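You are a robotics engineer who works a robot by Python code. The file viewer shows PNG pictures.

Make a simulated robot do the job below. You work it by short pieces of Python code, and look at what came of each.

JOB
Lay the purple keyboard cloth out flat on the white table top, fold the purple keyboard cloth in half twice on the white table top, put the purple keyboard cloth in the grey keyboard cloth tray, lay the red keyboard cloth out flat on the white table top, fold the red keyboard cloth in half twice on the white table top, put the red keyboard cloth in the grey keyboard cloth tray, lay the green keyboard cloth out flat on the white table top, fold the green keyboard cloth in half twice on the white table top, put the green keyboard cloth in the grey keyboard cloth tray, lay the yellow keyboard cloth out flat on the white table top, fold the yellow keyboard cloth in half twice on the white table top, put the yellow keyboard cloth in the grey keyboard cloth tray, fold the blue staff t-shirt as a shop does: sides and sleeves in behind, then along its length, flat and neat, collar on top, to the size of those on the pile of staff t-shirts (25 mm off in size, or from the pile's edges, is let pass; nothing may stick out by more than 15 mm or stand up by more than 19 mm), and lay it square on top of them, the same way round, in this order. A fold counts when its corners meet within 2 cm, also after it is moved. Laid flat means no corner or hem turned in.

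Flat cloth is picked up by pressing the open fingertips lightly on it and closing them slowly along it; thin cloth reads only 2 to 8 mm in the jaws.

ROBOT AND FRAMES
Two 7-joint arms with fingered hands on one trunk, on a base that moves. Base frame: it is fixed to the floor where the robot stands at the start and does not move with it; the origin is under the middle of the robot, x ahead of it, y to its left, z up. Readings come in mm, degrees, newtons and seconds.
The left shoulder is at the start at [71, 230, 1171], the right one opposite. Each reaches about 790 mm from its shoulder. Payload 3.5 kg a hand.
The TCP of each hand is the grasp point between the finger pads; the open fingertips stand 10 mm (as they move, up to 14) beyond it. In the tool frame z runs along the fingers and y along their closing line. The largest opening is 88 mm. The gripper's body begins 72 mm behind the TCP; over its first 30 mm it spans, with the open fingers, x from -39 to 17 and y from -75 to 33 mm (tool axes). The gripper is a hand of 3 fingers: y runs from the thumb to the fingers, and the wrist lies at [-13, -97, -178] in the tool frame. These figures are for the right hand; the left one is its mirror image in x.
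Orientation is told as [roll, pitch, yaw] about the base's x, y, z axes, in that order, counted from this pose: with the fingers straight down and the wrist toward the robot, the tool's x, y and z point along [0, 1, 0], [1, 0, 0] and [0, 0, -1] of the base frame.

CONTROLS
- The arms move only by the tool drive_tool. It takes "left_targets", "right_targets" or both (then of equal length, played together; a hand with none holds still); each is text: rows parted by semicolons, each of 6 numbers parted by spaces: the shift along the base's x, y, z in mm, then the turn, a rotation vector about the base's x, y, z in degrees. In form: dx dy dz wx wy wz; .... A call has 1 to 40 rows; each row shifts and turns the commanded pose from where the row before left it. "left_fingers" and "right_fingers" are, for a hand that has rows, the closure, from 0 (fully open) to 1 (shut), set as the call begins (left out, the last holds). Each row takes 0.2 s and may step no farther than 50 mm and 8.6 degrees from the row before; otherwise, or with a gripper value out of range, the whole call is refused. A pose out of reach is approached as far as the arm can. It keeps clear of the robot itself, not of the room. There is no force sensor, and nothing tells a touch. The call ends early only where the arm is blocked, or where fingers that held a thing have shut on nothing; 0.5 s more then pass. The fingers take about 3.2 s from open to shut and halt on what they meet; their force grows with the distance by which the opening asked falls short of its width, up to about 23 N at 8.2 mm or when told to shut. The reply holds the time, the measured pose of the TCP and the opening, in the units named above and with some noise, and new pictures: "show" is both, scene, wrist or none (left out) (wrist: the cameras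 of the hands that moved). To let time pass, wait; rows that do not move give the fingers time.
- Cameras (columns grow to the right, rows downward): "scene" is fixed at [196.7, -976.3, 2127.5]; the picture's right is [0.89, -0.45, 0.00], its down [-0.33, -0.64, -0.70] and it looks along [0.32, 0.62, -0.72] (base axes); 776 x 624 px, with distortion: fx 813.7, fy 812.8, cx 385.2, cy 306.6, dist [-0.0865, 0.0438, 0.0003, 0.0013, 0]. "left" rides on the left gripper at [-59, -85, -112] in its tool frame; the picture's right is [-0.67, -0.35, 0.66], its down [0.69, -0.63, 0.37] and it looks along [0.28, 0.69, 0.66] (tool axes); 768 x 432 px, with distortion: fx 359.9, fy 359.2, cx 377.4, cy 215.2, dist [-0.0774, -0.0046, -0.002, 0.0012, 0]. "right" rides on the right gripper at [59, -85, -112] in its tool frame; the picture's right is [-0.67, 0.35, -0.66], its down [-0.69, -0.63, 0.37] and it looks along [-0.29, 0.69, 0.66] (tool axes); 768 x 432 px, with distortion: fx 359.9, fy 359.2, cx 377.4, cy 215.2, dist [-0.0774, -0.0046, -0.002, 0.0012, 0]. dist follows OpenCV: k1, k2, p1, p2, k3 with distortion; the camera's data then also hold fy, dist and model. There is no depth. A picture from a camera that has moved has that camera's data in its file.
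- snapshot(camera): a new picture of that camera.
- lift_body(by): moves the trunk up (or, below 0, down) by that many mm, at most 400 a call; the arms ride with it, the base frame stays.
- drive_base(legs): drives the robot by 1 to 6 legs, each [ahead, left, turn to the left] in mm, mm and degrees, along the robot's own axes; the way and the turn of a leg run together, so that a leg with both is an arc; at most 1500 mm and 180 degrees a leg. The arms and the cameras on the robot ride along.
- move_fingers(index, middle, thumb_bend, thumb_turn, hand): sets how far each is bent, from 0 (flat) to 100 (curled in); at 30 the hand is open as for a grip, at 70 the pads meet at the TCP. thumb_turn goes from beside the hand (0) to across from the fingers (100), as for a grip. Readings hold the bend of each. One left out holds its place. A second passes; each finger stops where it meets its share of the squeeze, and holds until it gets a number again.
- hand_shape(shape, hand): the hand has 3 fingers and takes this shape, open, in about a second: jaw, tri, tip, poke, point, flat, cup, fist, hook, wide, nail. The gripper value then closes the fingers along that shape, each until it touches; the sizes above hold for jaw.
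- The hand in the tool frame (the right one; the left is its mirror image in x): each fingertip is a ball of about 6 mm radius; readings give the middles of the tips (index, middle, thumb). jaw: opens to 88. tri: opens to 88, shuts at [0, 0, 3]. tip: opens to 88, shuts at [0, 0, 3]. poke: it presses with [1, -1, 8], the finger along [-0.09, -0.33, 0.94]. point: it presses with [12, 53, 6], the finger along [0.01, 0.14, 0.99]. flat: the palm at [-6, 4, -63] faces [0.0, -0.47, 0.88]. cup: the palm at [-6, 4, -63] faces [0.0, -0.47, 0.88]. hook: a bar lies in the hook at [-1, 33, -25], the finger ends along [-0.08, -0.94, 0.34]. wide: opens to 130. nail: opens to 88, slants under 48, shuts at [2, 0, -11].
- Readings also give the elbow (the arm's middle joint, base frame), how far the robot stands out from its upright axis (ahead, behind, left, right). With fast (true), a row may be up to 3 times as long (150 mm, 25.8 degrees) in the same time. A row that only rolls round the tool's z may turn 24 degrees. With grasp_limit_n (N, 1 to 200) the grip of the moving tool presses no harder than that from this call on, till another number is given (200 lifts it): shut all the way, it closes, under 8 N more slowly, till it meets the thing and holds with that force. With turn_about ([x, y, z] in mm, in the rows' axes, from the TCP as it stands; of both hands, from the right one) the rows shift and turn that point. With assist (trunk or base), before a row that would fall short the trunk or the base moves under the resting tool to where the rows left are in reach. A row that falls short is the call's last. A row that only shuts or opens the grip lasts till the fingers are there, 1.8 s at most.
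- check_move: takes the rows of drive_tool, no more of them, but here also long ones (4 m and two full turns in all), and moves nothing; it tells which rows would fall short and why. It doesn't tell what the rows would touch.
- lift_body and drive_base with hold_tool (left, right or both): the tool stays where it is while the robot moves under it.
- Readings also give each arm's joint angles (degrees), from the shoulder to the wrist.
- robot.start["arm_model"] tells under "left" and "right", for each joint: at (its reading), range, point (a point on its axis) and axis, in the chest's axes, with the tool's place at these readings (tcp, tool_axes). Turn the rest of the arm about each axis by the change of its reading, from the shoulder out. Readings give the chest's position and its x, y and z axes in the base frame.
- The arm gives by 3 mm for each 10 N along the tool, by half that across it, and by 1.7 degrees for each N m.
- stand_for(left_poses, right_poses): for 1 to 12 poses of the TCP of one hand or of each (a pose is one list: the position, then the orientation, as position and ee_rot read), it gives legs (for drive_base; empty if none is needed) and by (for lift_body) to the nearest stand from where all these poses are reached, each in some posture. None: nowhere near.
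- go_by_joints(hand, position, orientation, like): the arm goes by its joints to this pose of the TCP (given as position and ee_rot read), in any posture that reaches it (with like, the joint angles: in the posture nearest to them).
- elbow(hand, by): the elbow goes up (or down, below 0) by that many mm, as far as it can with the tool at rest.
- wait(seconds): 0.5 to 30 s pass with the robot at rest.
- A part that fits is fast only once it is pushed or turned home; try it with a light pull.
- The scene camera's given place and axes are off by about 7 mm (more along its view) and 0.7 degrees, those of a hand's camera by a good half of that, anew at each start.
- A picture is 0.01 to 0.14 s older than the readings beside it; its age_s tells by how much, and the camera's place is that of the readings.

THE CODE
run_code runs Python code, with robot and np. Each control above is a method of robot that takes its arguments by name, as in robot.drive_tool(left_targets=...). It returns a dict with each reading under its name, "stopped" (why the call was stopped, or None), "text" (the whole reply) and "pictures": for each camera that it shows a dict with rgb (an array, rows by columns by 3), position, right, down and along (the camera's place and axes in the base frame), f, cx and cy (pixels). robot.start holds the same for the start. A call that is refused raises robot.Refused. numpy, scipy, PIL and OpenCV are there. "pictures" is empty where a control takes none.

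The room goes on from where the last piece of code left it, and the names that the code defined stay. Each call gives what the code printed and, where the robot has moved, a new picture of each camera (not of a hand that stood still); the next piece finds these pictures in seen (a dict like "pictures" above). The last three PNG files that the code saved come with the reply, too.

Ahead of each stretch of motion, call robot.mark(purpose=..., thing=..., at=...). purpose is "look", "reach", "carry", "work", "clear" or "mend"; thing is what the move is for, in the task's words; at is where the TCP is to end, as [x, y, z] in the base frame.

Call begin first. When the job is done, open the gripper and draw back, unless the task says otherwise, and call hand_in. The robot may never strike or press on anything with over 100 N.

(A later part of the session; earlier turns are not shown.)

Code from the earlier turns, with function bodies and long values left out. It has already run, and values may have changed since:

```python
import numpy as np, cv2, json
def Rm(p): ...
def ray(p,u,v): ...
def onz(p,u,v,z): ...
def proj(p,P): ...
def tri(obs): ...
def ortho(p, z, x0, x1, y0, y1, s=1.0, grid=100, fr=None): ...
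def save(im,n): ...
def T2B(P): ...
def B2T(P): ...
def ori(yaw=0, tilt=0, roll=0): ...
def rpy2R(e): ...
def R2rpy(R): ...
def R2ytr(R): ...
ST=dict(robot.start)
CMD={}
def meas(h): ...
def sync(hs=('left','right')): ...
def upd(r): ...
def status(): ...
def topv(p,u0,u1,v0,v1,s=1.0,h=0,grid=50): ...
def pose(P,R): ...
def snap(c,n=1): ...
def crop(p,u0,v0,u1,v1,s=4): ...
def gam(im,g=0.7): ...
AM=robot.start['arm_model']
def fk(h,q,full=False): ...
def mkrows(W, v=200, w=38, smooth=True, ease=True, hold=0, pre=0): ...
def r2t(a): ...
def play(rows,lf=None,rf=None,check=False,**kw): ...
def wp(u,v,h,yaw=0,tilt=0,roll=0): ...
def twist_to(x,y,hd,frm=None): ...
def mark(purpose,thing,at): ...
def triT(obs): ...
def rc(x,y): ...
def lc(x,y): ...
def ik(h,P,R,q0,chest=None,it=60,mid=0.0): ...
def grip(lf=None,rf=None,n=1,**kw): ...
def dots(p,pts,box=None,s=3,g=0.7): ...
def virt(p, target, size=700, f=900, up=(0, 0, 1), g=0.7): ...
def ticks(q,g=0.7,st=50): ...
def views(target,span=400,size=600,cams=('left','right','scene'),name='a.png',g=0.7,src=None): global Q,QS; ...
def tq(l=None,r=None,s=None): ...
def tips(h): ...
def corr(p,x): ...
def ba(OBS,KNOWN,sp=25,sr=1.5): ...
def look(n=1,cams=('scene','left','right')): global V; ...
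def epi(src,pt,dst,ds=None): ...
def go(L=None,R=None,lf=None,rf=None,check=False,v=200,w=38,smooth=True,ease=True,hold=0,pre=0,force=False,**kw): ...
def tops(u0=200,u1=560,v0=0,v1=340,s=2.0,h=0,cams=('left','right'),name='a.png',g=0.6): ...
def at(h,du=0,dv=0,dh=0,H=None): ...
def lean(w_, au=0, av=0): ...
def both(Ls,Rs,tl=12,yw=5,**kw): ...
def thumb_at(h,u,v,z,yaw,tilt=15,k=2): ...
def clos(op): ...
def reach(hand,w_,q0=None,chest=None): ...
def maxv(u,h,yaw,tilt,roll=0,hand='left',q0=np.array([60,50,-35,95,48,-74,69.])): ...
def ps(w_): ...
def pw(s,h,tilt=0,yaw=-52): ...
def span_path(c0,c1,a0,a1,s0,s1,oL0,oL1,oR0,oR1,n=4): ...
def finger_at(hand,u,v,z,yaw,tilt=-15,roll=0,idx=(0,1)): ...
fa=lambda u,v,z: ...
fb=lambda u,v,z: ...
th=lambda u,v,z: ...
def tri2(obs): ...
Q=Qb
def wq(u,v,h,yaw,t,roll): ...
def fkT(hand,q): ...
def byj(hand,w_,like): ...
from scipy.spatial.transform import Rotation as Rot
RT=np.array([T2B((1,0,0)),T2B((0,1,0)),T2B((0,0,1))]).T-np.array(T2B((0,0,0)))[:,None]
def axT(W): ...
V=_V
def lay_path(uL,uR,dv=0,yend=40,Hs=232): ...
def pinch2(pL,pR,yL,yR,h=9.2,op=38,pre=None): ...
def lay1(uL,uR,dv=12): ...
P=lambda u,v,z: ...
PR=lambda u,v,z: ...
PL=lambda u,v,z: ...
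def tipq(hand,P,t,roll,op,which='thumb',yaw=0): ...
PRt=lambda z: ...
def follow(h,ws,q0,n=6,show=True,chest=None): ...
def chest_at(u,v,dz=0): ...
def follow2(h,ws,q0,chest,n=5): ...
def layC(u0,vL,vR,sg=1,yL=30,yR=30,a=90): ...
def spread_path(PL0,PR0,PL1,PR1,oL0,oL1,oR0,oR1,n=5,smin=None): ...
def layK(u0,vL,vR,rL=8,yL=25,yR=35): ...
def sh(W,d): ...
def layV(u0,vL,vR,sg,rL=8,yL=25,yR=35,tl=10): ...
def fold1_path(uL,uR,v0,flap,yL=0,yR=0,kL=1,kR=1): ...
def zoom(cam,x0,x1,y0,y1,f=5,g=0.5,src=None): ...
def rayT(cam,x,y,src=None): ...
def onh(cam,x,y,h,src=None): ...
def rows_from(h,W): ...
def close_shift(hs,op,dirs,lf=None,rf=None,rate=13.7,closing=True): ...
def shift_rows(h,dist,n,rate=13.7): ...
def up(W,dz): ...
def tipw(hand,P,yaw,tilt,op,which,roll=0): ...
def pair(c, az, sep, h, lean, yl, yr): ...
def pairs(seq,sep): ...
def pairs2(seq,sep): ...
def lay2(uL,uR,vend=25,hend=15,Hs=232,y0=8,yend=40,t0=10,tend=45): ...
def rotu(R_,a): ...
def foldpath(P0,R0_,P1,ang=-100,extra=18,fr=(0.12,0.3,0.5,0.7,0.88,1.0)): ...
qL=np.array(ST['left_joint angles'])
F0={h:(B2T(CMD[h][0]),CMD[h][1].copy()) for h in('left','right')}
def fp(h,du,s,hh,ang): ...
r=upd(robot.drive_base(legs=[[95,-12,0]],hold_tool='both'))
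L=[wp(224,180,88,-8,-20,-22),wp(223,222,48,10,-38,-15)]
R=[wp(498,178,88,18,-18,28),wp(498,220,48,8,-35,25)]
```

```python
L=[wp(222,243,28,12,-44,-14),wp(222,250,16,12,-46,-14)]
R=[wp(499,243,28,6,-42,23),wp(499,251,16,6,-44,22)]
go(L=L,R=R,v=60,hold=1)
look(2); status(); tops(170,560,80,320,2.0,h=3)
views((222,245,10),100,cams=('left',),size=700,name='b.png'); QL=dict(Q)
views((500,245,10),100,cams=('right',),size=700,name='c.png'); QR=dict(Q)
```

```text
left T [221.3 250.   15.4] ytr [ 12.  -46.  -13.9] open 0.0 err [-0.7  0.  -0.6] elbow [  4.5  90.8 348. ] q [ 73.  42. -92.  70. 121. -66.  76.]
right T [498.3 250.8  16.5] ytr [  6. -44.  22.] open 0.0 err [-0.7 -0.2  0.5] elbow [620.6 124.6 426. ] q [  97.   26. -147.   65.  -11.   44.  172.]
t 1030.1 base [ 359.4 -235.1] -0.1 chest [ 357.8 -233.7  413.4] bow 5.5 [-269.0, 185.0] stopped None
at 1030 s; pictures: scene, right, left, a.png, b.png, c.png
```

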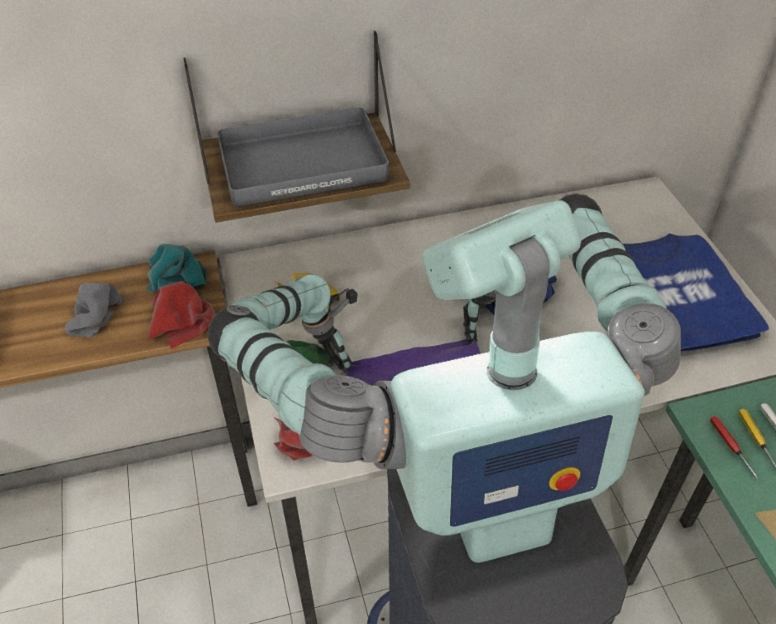

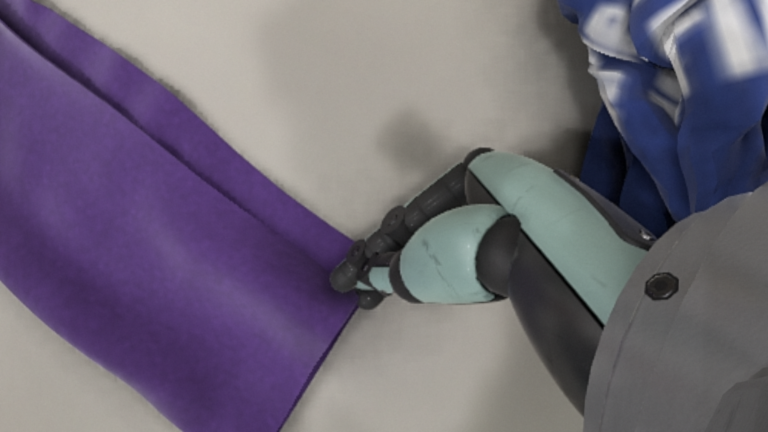

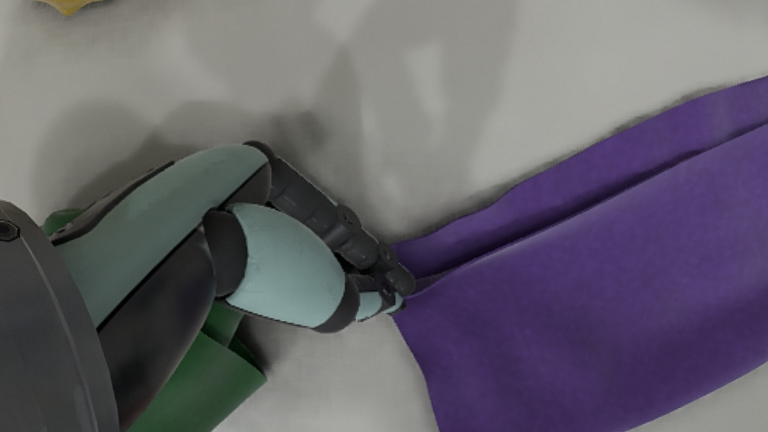

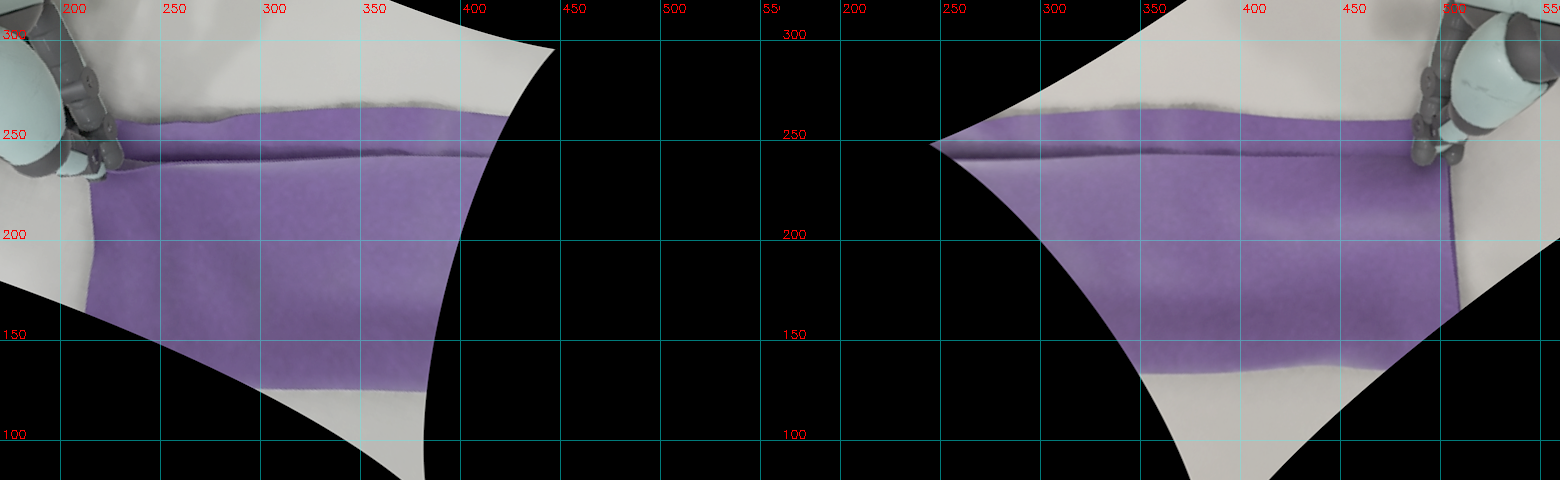

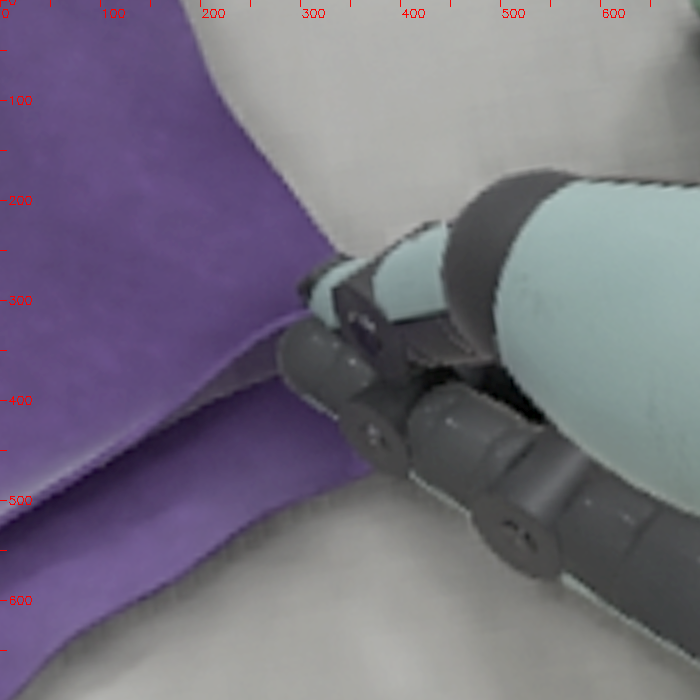

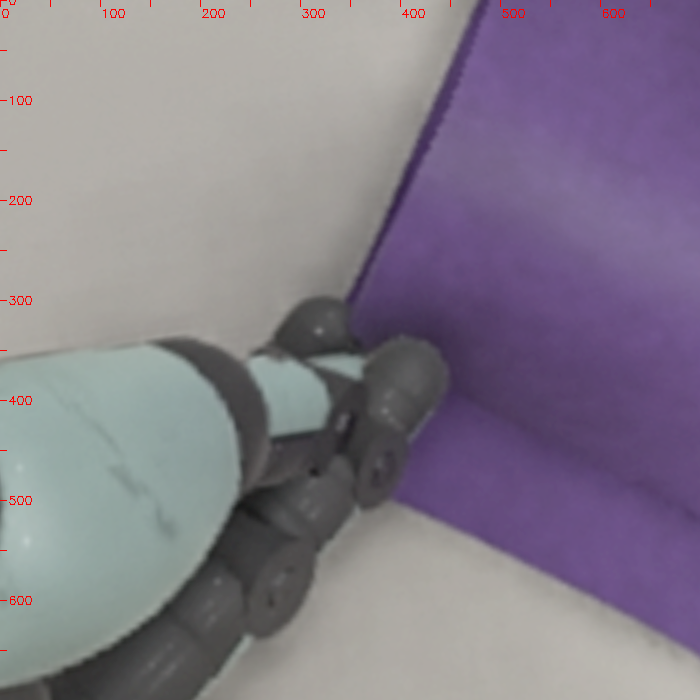

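```python
go(L=[at('left',-1,7,2),at('left',-1,13,0)],R=[at('right',1,7,2),at('right',1,13,0)],v=40,hold=1)
look(2); status(); tops(170,560,80,320,2.0,h=3)
views((222,255,10),100,cams=('left',),size=700,name='b.png'); QL=dict(Q)
views((500,255,10),100,cams=('right',),size=700,name='c.png'); QR=dict(Q)
print(tips('left'),tips('right'))
```

```text
left T [220.3 262.9  15.6] ytr [ 12.  -46.1 -13.9] open 0.0 err [-0.7 -0.1 -0.4] elbow [ 13.1  93.7 344. ] q [ 73.  40. -91.  65. 123. -68.  73.]
right T [499.5 263.8  16.6] ytr [  6. -44.  22.] open 0.0 err [-0.5 -0.2  0.6] elbow [617.5 124.9 417. ] q [  96.   26. -147.   60.  -12.   48.  171.]
t 1031.0 base [ 359.4 -235.1] -0.1 chest [ 357.8 -233.6  413.4] bow 5.5 [-269.0, 185.0] stopped None
[[225.5 261.   18.9]
 [212.2 256.6  11.7]
 [218.7 257.4  18.2]] [[494.2 261.9  17.6]
 [508.3 259.1  11.8]
 [499.5 266.6  11.7]]
at 1031 s; pictures: scene, right, left, a.png, b.png, c.png
```

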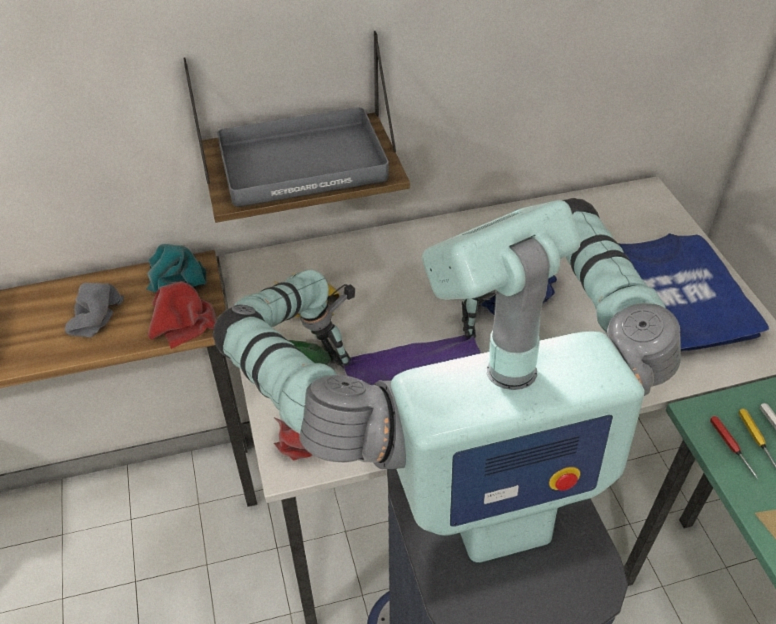

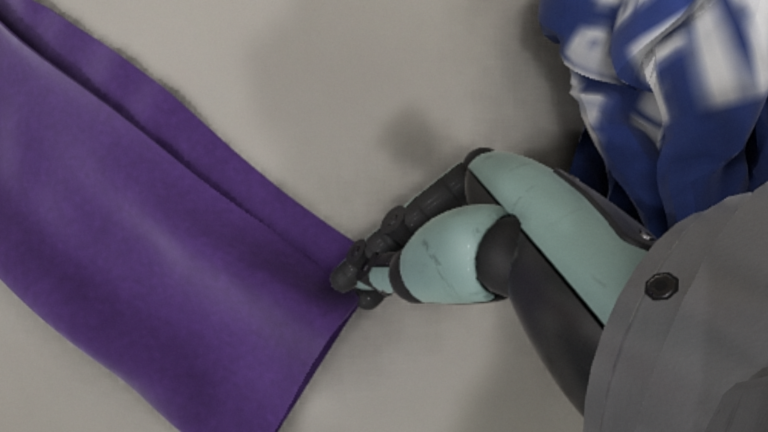

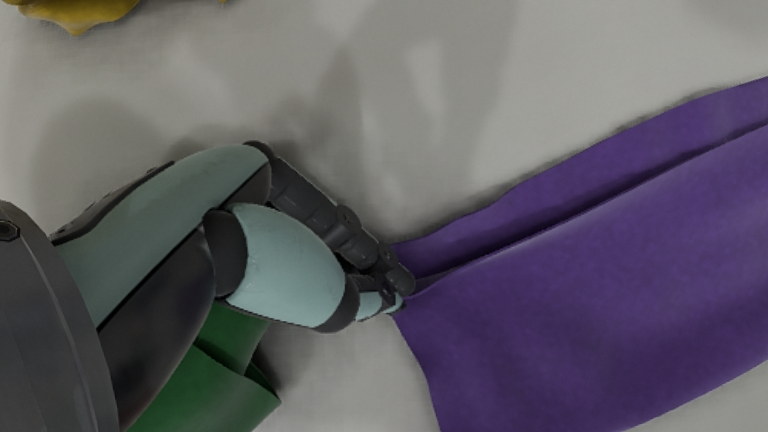

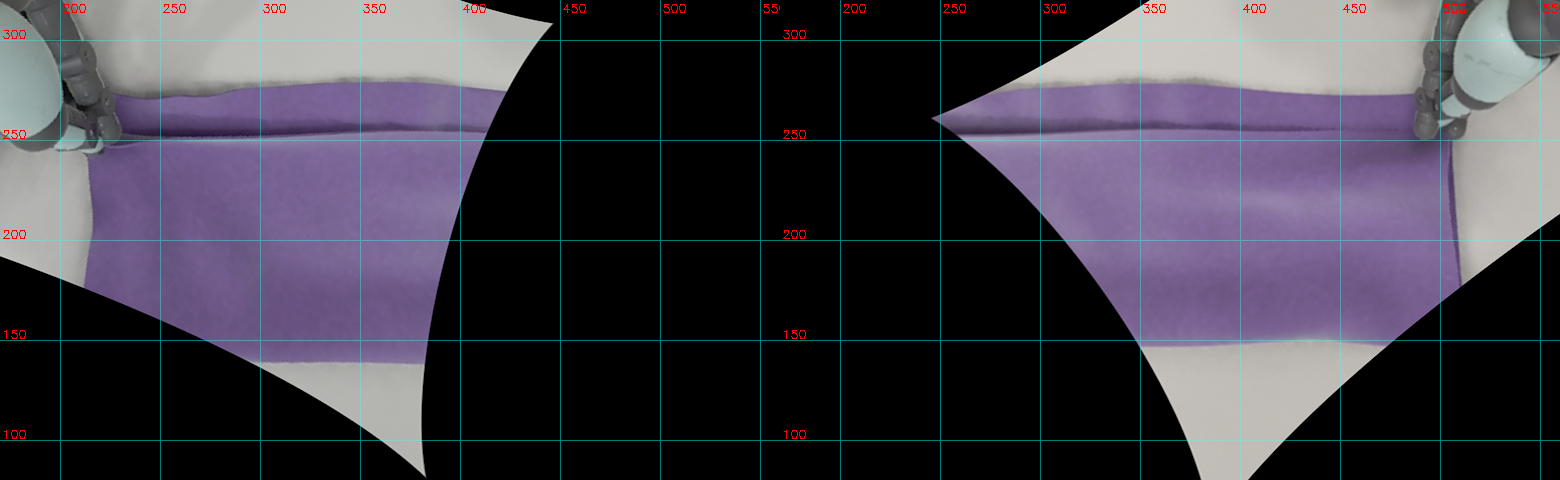

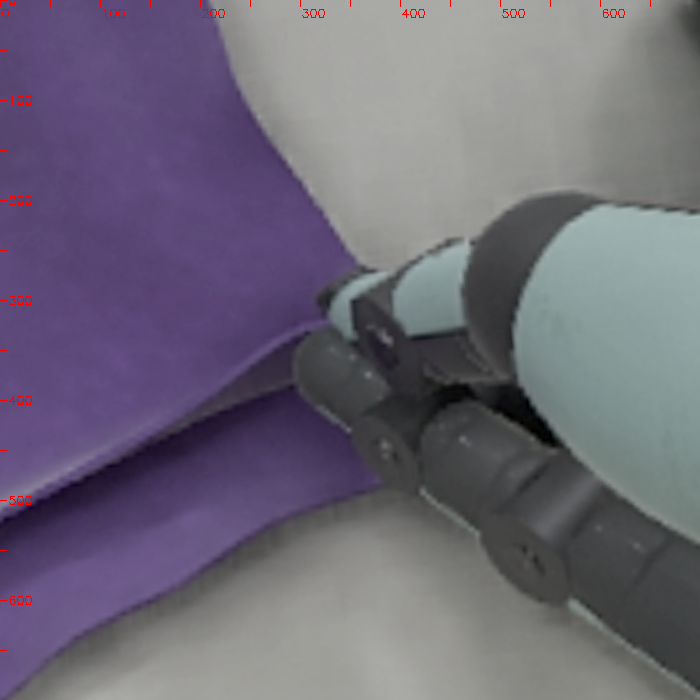

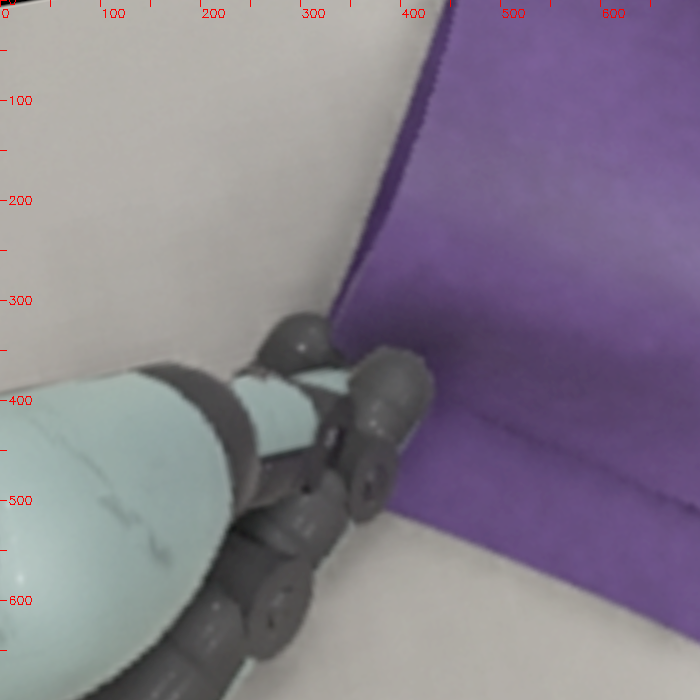

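```python
look(4)
a=zoom('left',330,470,220,340,6,0.5); b=zoom('right',290,430,220,340,6,0.5)
save(np.hstack([a,b]),'a.png')
views((360,230,10),380,cams=('scene',),size=1100,name='b.png')
```

```text
at 1031 s; pictures: a.png, b.png
```

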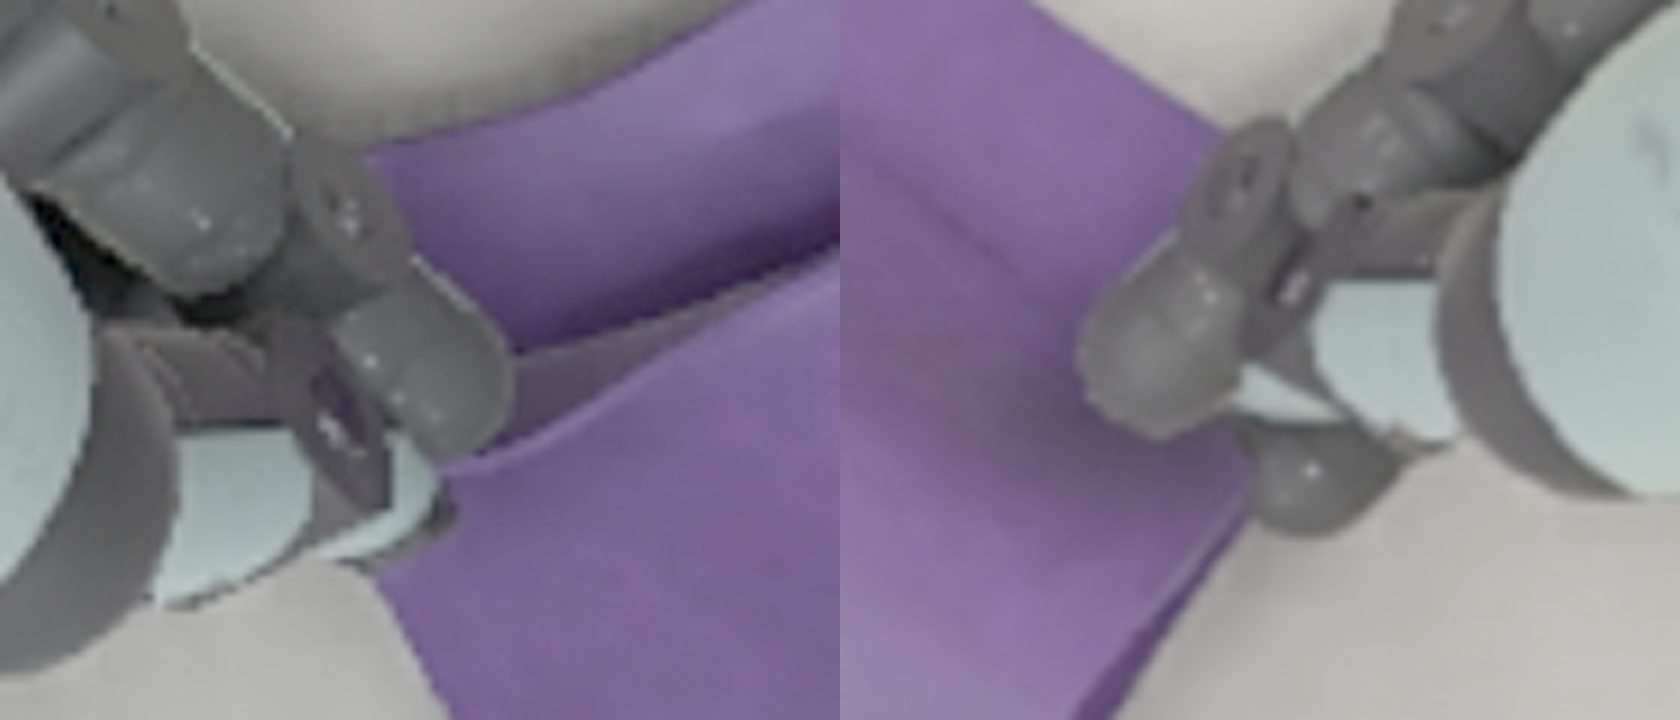

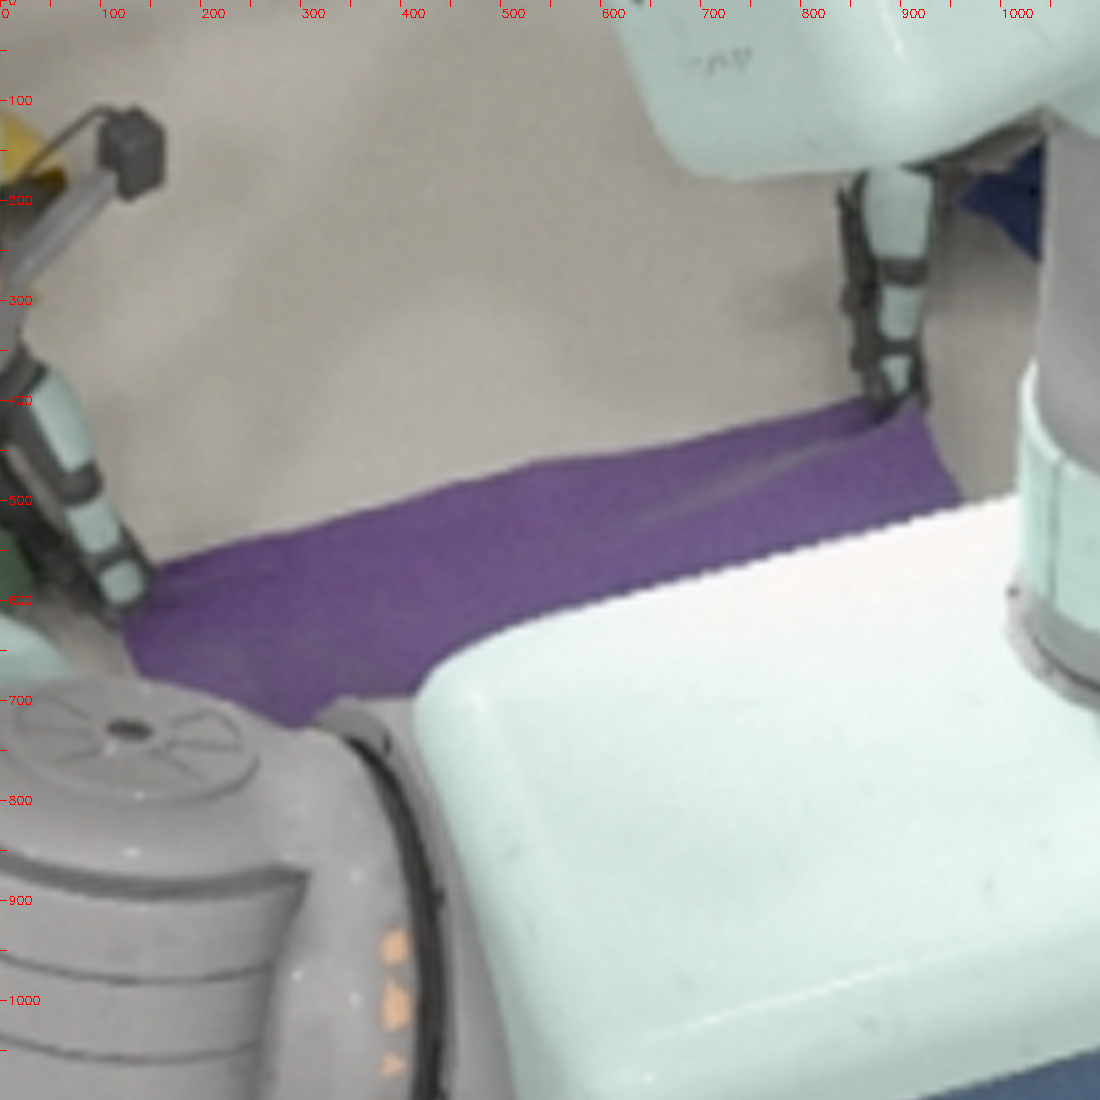

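```python
L=[wp(222,238,48,8,-38,-15),wp(223,200,92,-4,-20,-20),wp(223,172,124,-8,-8,-22),wp(223,166,140,-8,-5,-22)]
R=[wp(499,238,48,8,-35,23),wp(499,200,92,12,-18,26),wp(499,172,124,14,-8,26),wp(499,166,140,14,-5,26)]
mark('mend','purple keyboard cloth',L[-1])
go(L=L,R=R,v=120,hold=1)
look(2); status(); tops(170,560,80,320,2.0,h=2)
views((213,190,30),200,cams=('left','right'),size=700,name='b.png'); QL=dict(Q)
views((507,190,30),200,cams=('left','right'),size=700,name='c.png'); QR=dict(Q)
```

```text
left T [222.2 166.4 140.1] ytr [ -8.   -4.8 -21.8] open 0.0 err [-0.8  0.4  0.1] elbow [-117.     7.2  421. ] q [ 72.  73. -88. 132.  51. -51. 111.]
right T [499.  166.3 140.7] ytr [14.1 -5.2 25.9] open 0.0 err [0.  0.3 0.7] elbow [778.8  42.2 526. ] q [ 108.   66. -134.  127.   10.  -24.  148.]
t 1033.3 base [ 359.4 -235.1] -0.1 chest [ 358.  -235.1  415.8] bow 5.3 [-269.0, 185.0] stopped None
at 1034 s; pictures: scene, right, left, a.png, b.png, c.png
```

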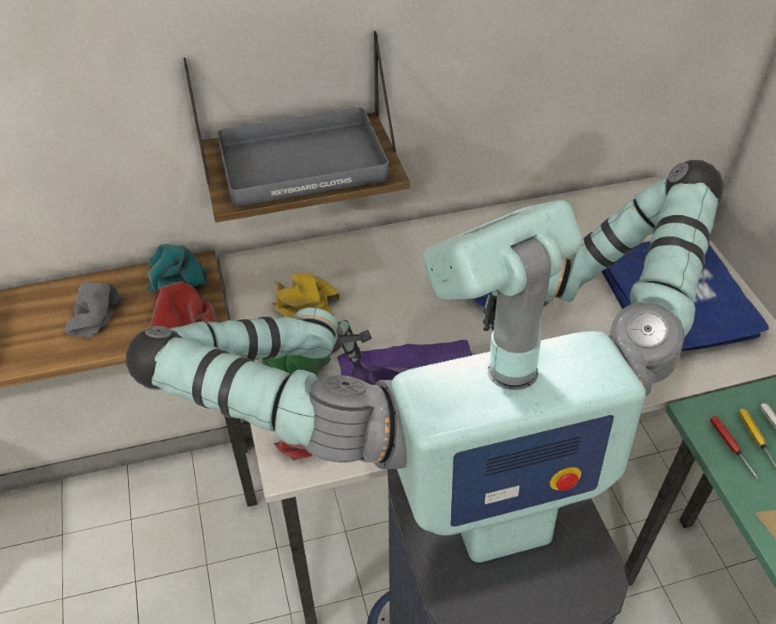

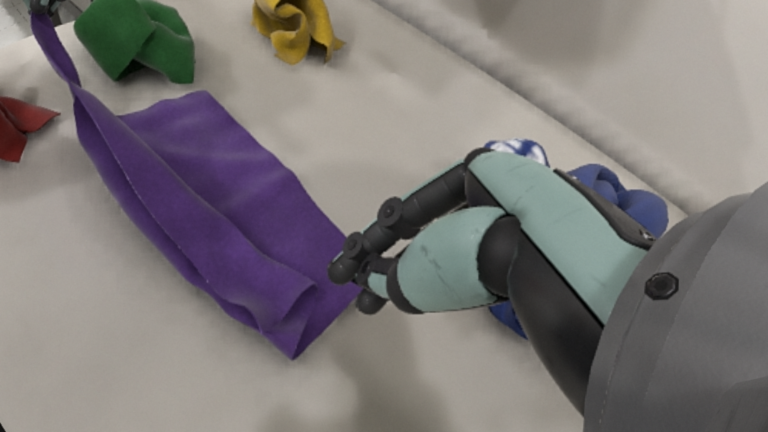

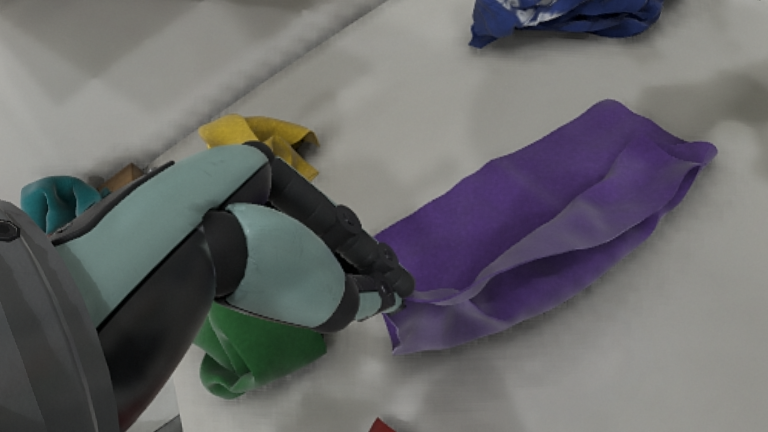

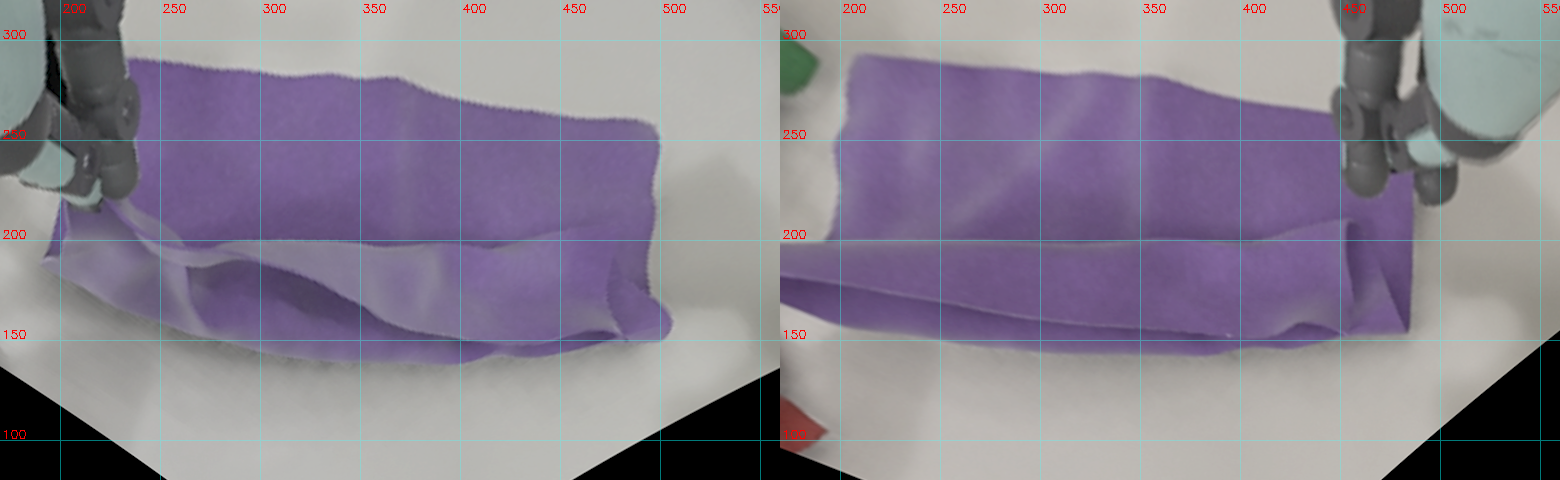

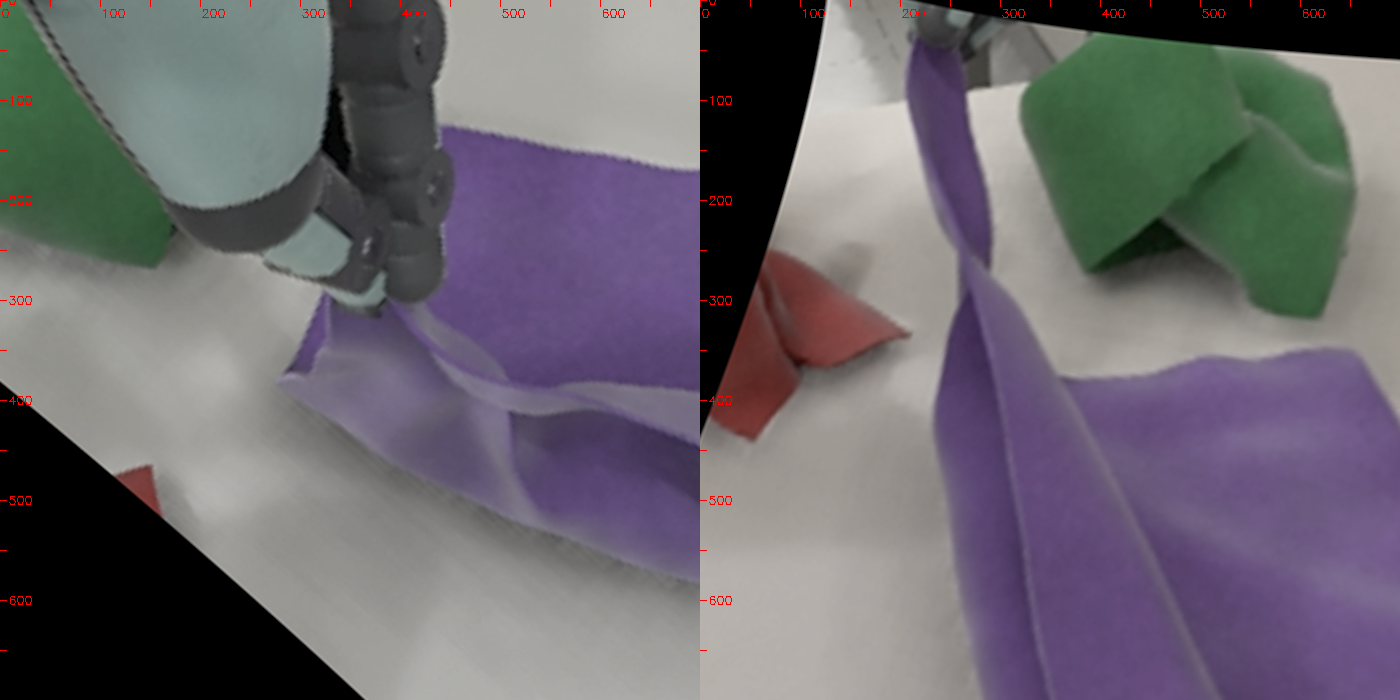

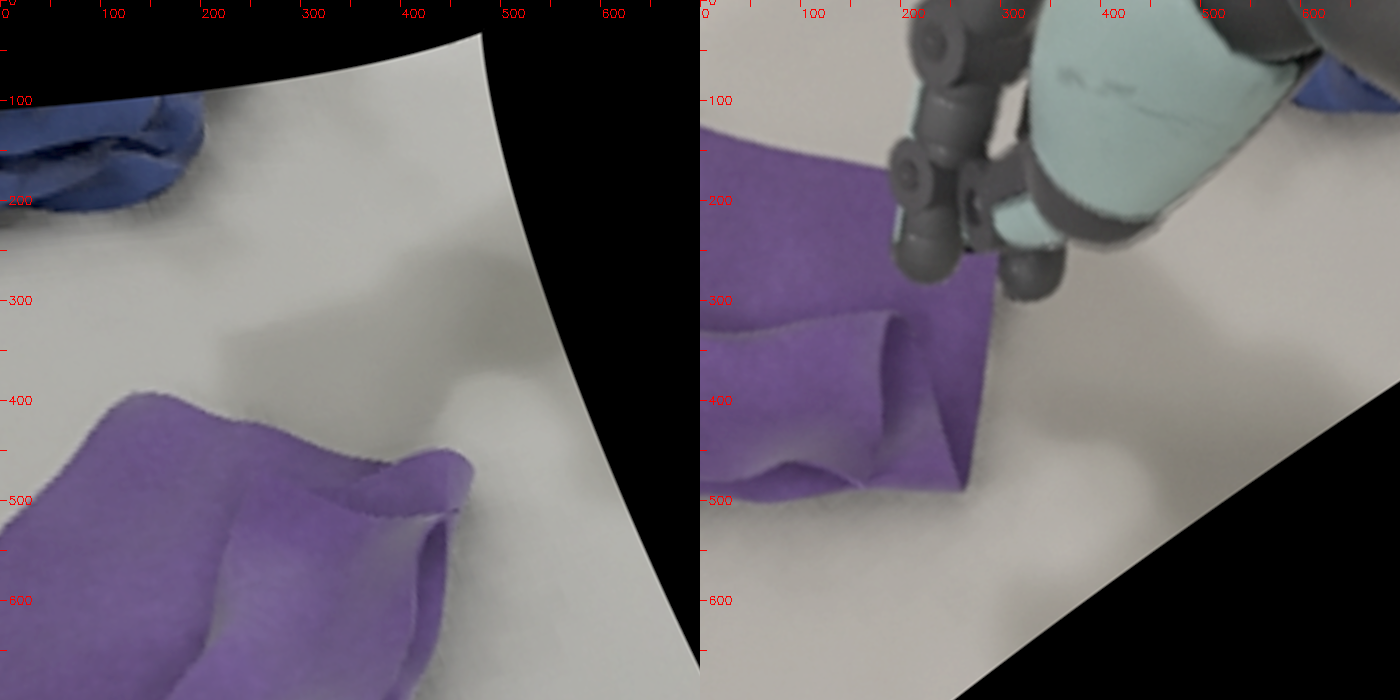

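```python
look(4)
views((455,165,15),130,cams=('left','right'),size=850,name='a.png')
```

```text
at 1039 s; pictures: a.png
```

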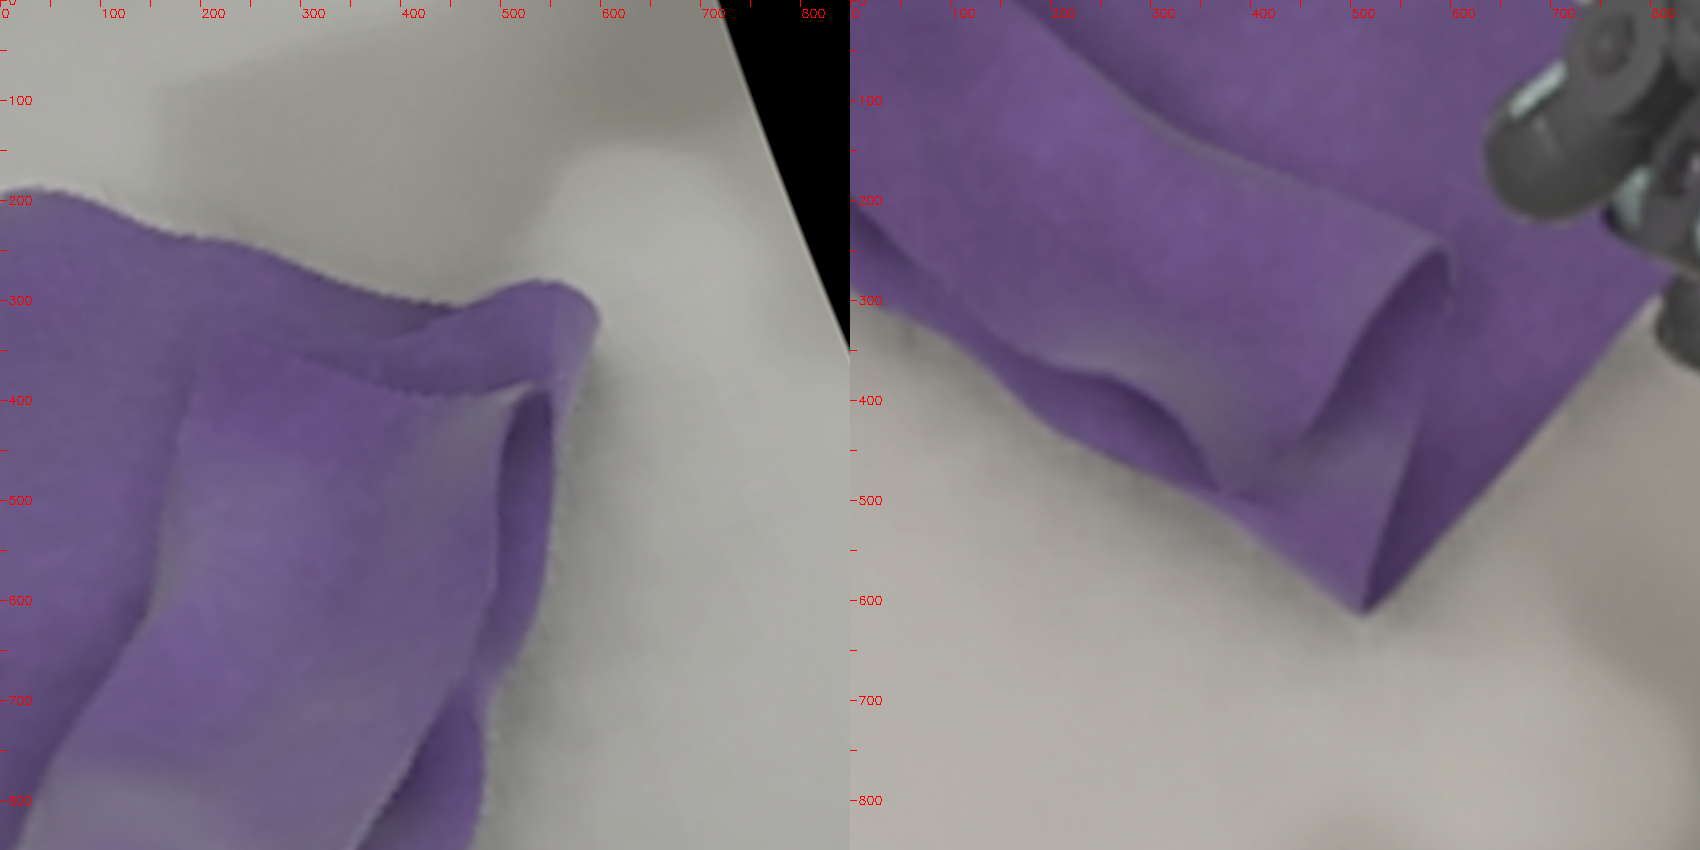

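```python
print('corner',tq(l=(535,385),r=(378,492)))
print('arch',tq(l=(498,480),r=(270,378)))
print('arch2',tq(l=(497,560),r=(180,360)))
print('side',tq(l=(440,397),r=(470,405)))
print('loop',tq(l=(205,345),r=(585,240)))
print('fold',tq(l=(598,325),r=(512,612)))
print(B2T(V['right']['position']),B2T(V['left']['position']))
print(tips('right'), ST['right_opening'])
```

```text
corner (array([458.7, 149.4,  25.6]), [0.4, 0.4])
arch (array([436.3, 150. ,  29.1]), [2.3, 2.3])
arch2 (array([423.5, 145.1,  27.2]), [1.3, 1.3])
side (array([459.2, 167.3,  18.4]), [3.5, 3.5])
loop (array([455.9, 202.1,  20.1]), [0.8, 0.8])
fold (array([483.8, 148. ,  16.1]), [2.3, 2.3])
[514.2  93.6 276.4] [224.8  87.3 276.9]
[[493.1 165.4 140.9]
 [509.1 164.1 139.2]
 [499.  174.3 140.5]] 0.0
at 1039 s; pictures: none, as the robot has not moved
```

```python
L=[wp(250,175,230,-5,0,-15),wp(320,185,330,0,0,-10),wp(350,190,410,0,0,-8)]
R=[wp(520,150,150,18,0,40),wp(520,140,150,20,0,65),wp(500,135,140,20,0,80)]
if go(L=L,R=R,check=True):
    mark('mend','purple keyboard cloth',L[-1])
    go(L=L,R=R,rf=clos(36),v=130,hold=2)
    look(1); status(); views((370,180,150),300)
```

```text
9 rows: every row is in reach
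left T [349.3 190.6 410.6] ytr [-0.1 -0.  -7.8] open 0.0 err [-0.7  0.6  0.6] elbow [ 26.   56.5 601. ] q [123.  53. -81. 117. 113. -93. 124.]
right T [499.8 134.6 140.3] ytr [20.1 -0.  79.9] open 35.9 err [-0.2 -0.4  0.3] elbow [862.  -77.4 315. ] q [ 33.  71. -66. 107.  -0.  36. 118.]
t 1045.3 base [ 359.4 -235.1] -0.1 chest [ 359.4 -234.5  412.5] bow 5.5 [-269.0, 185.0] stopped None
at 1046 s; pictures: scene, right, left, a.png
```

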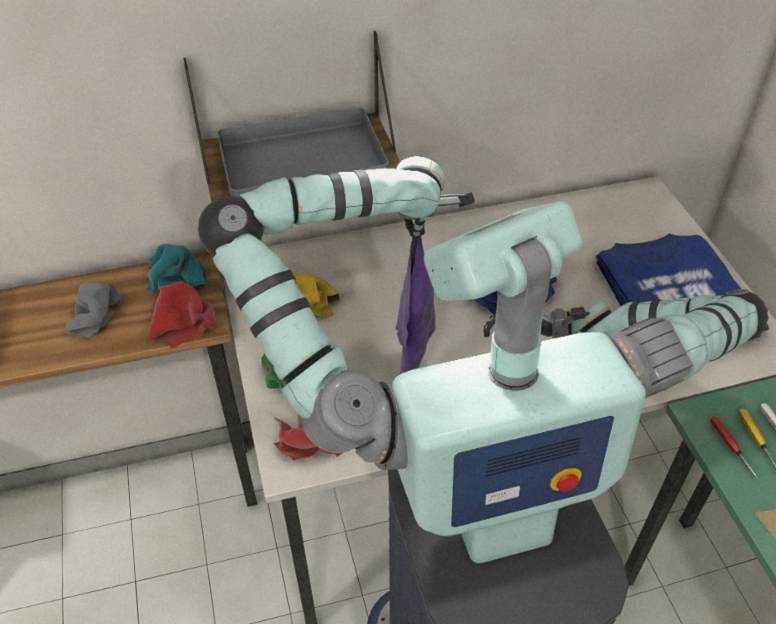

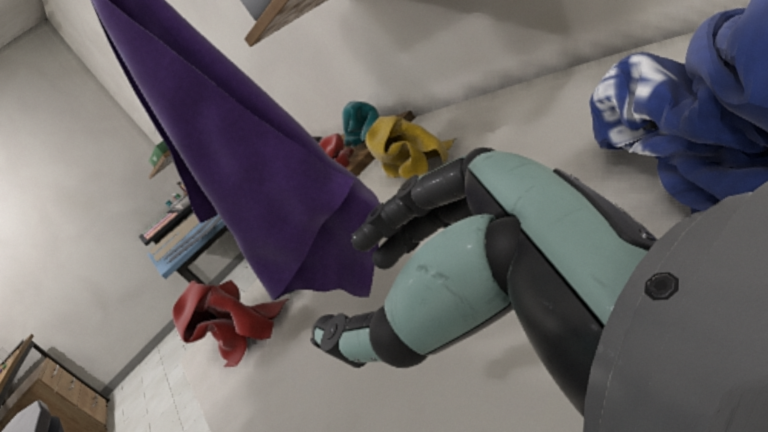

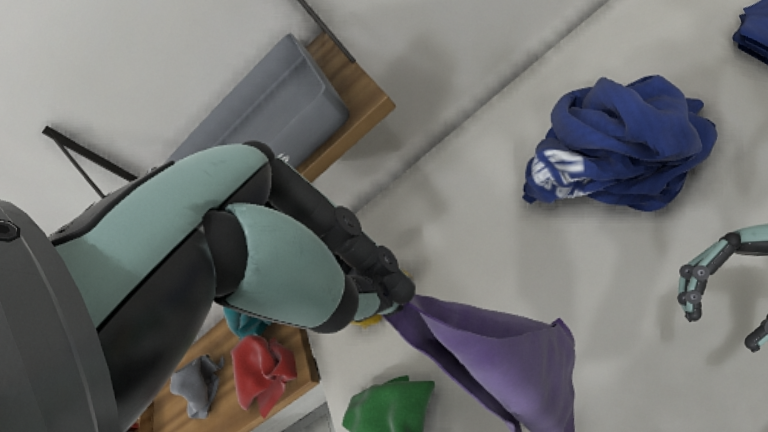

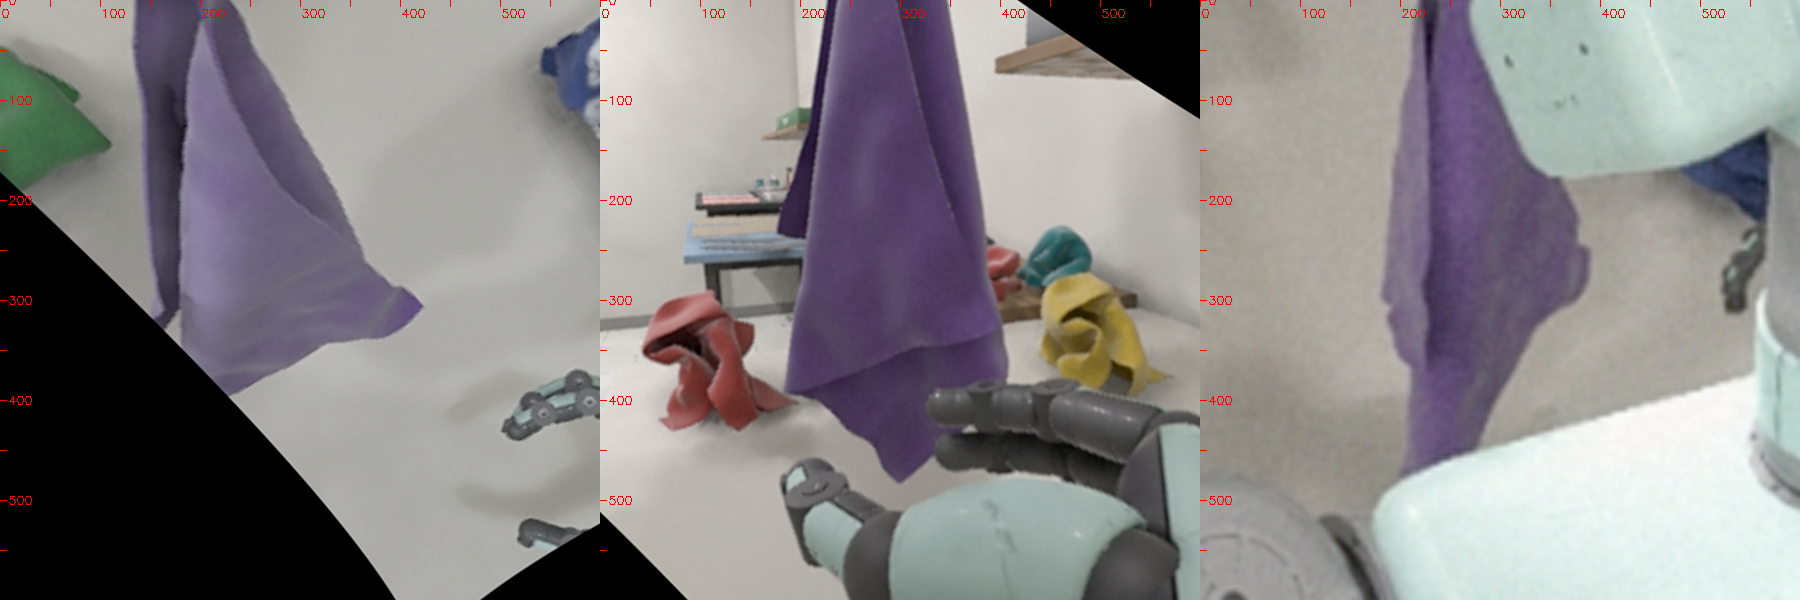

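```python
look(1); views((395,215,140),160)
```

```text
at 1049 s; pictures: a.png
```

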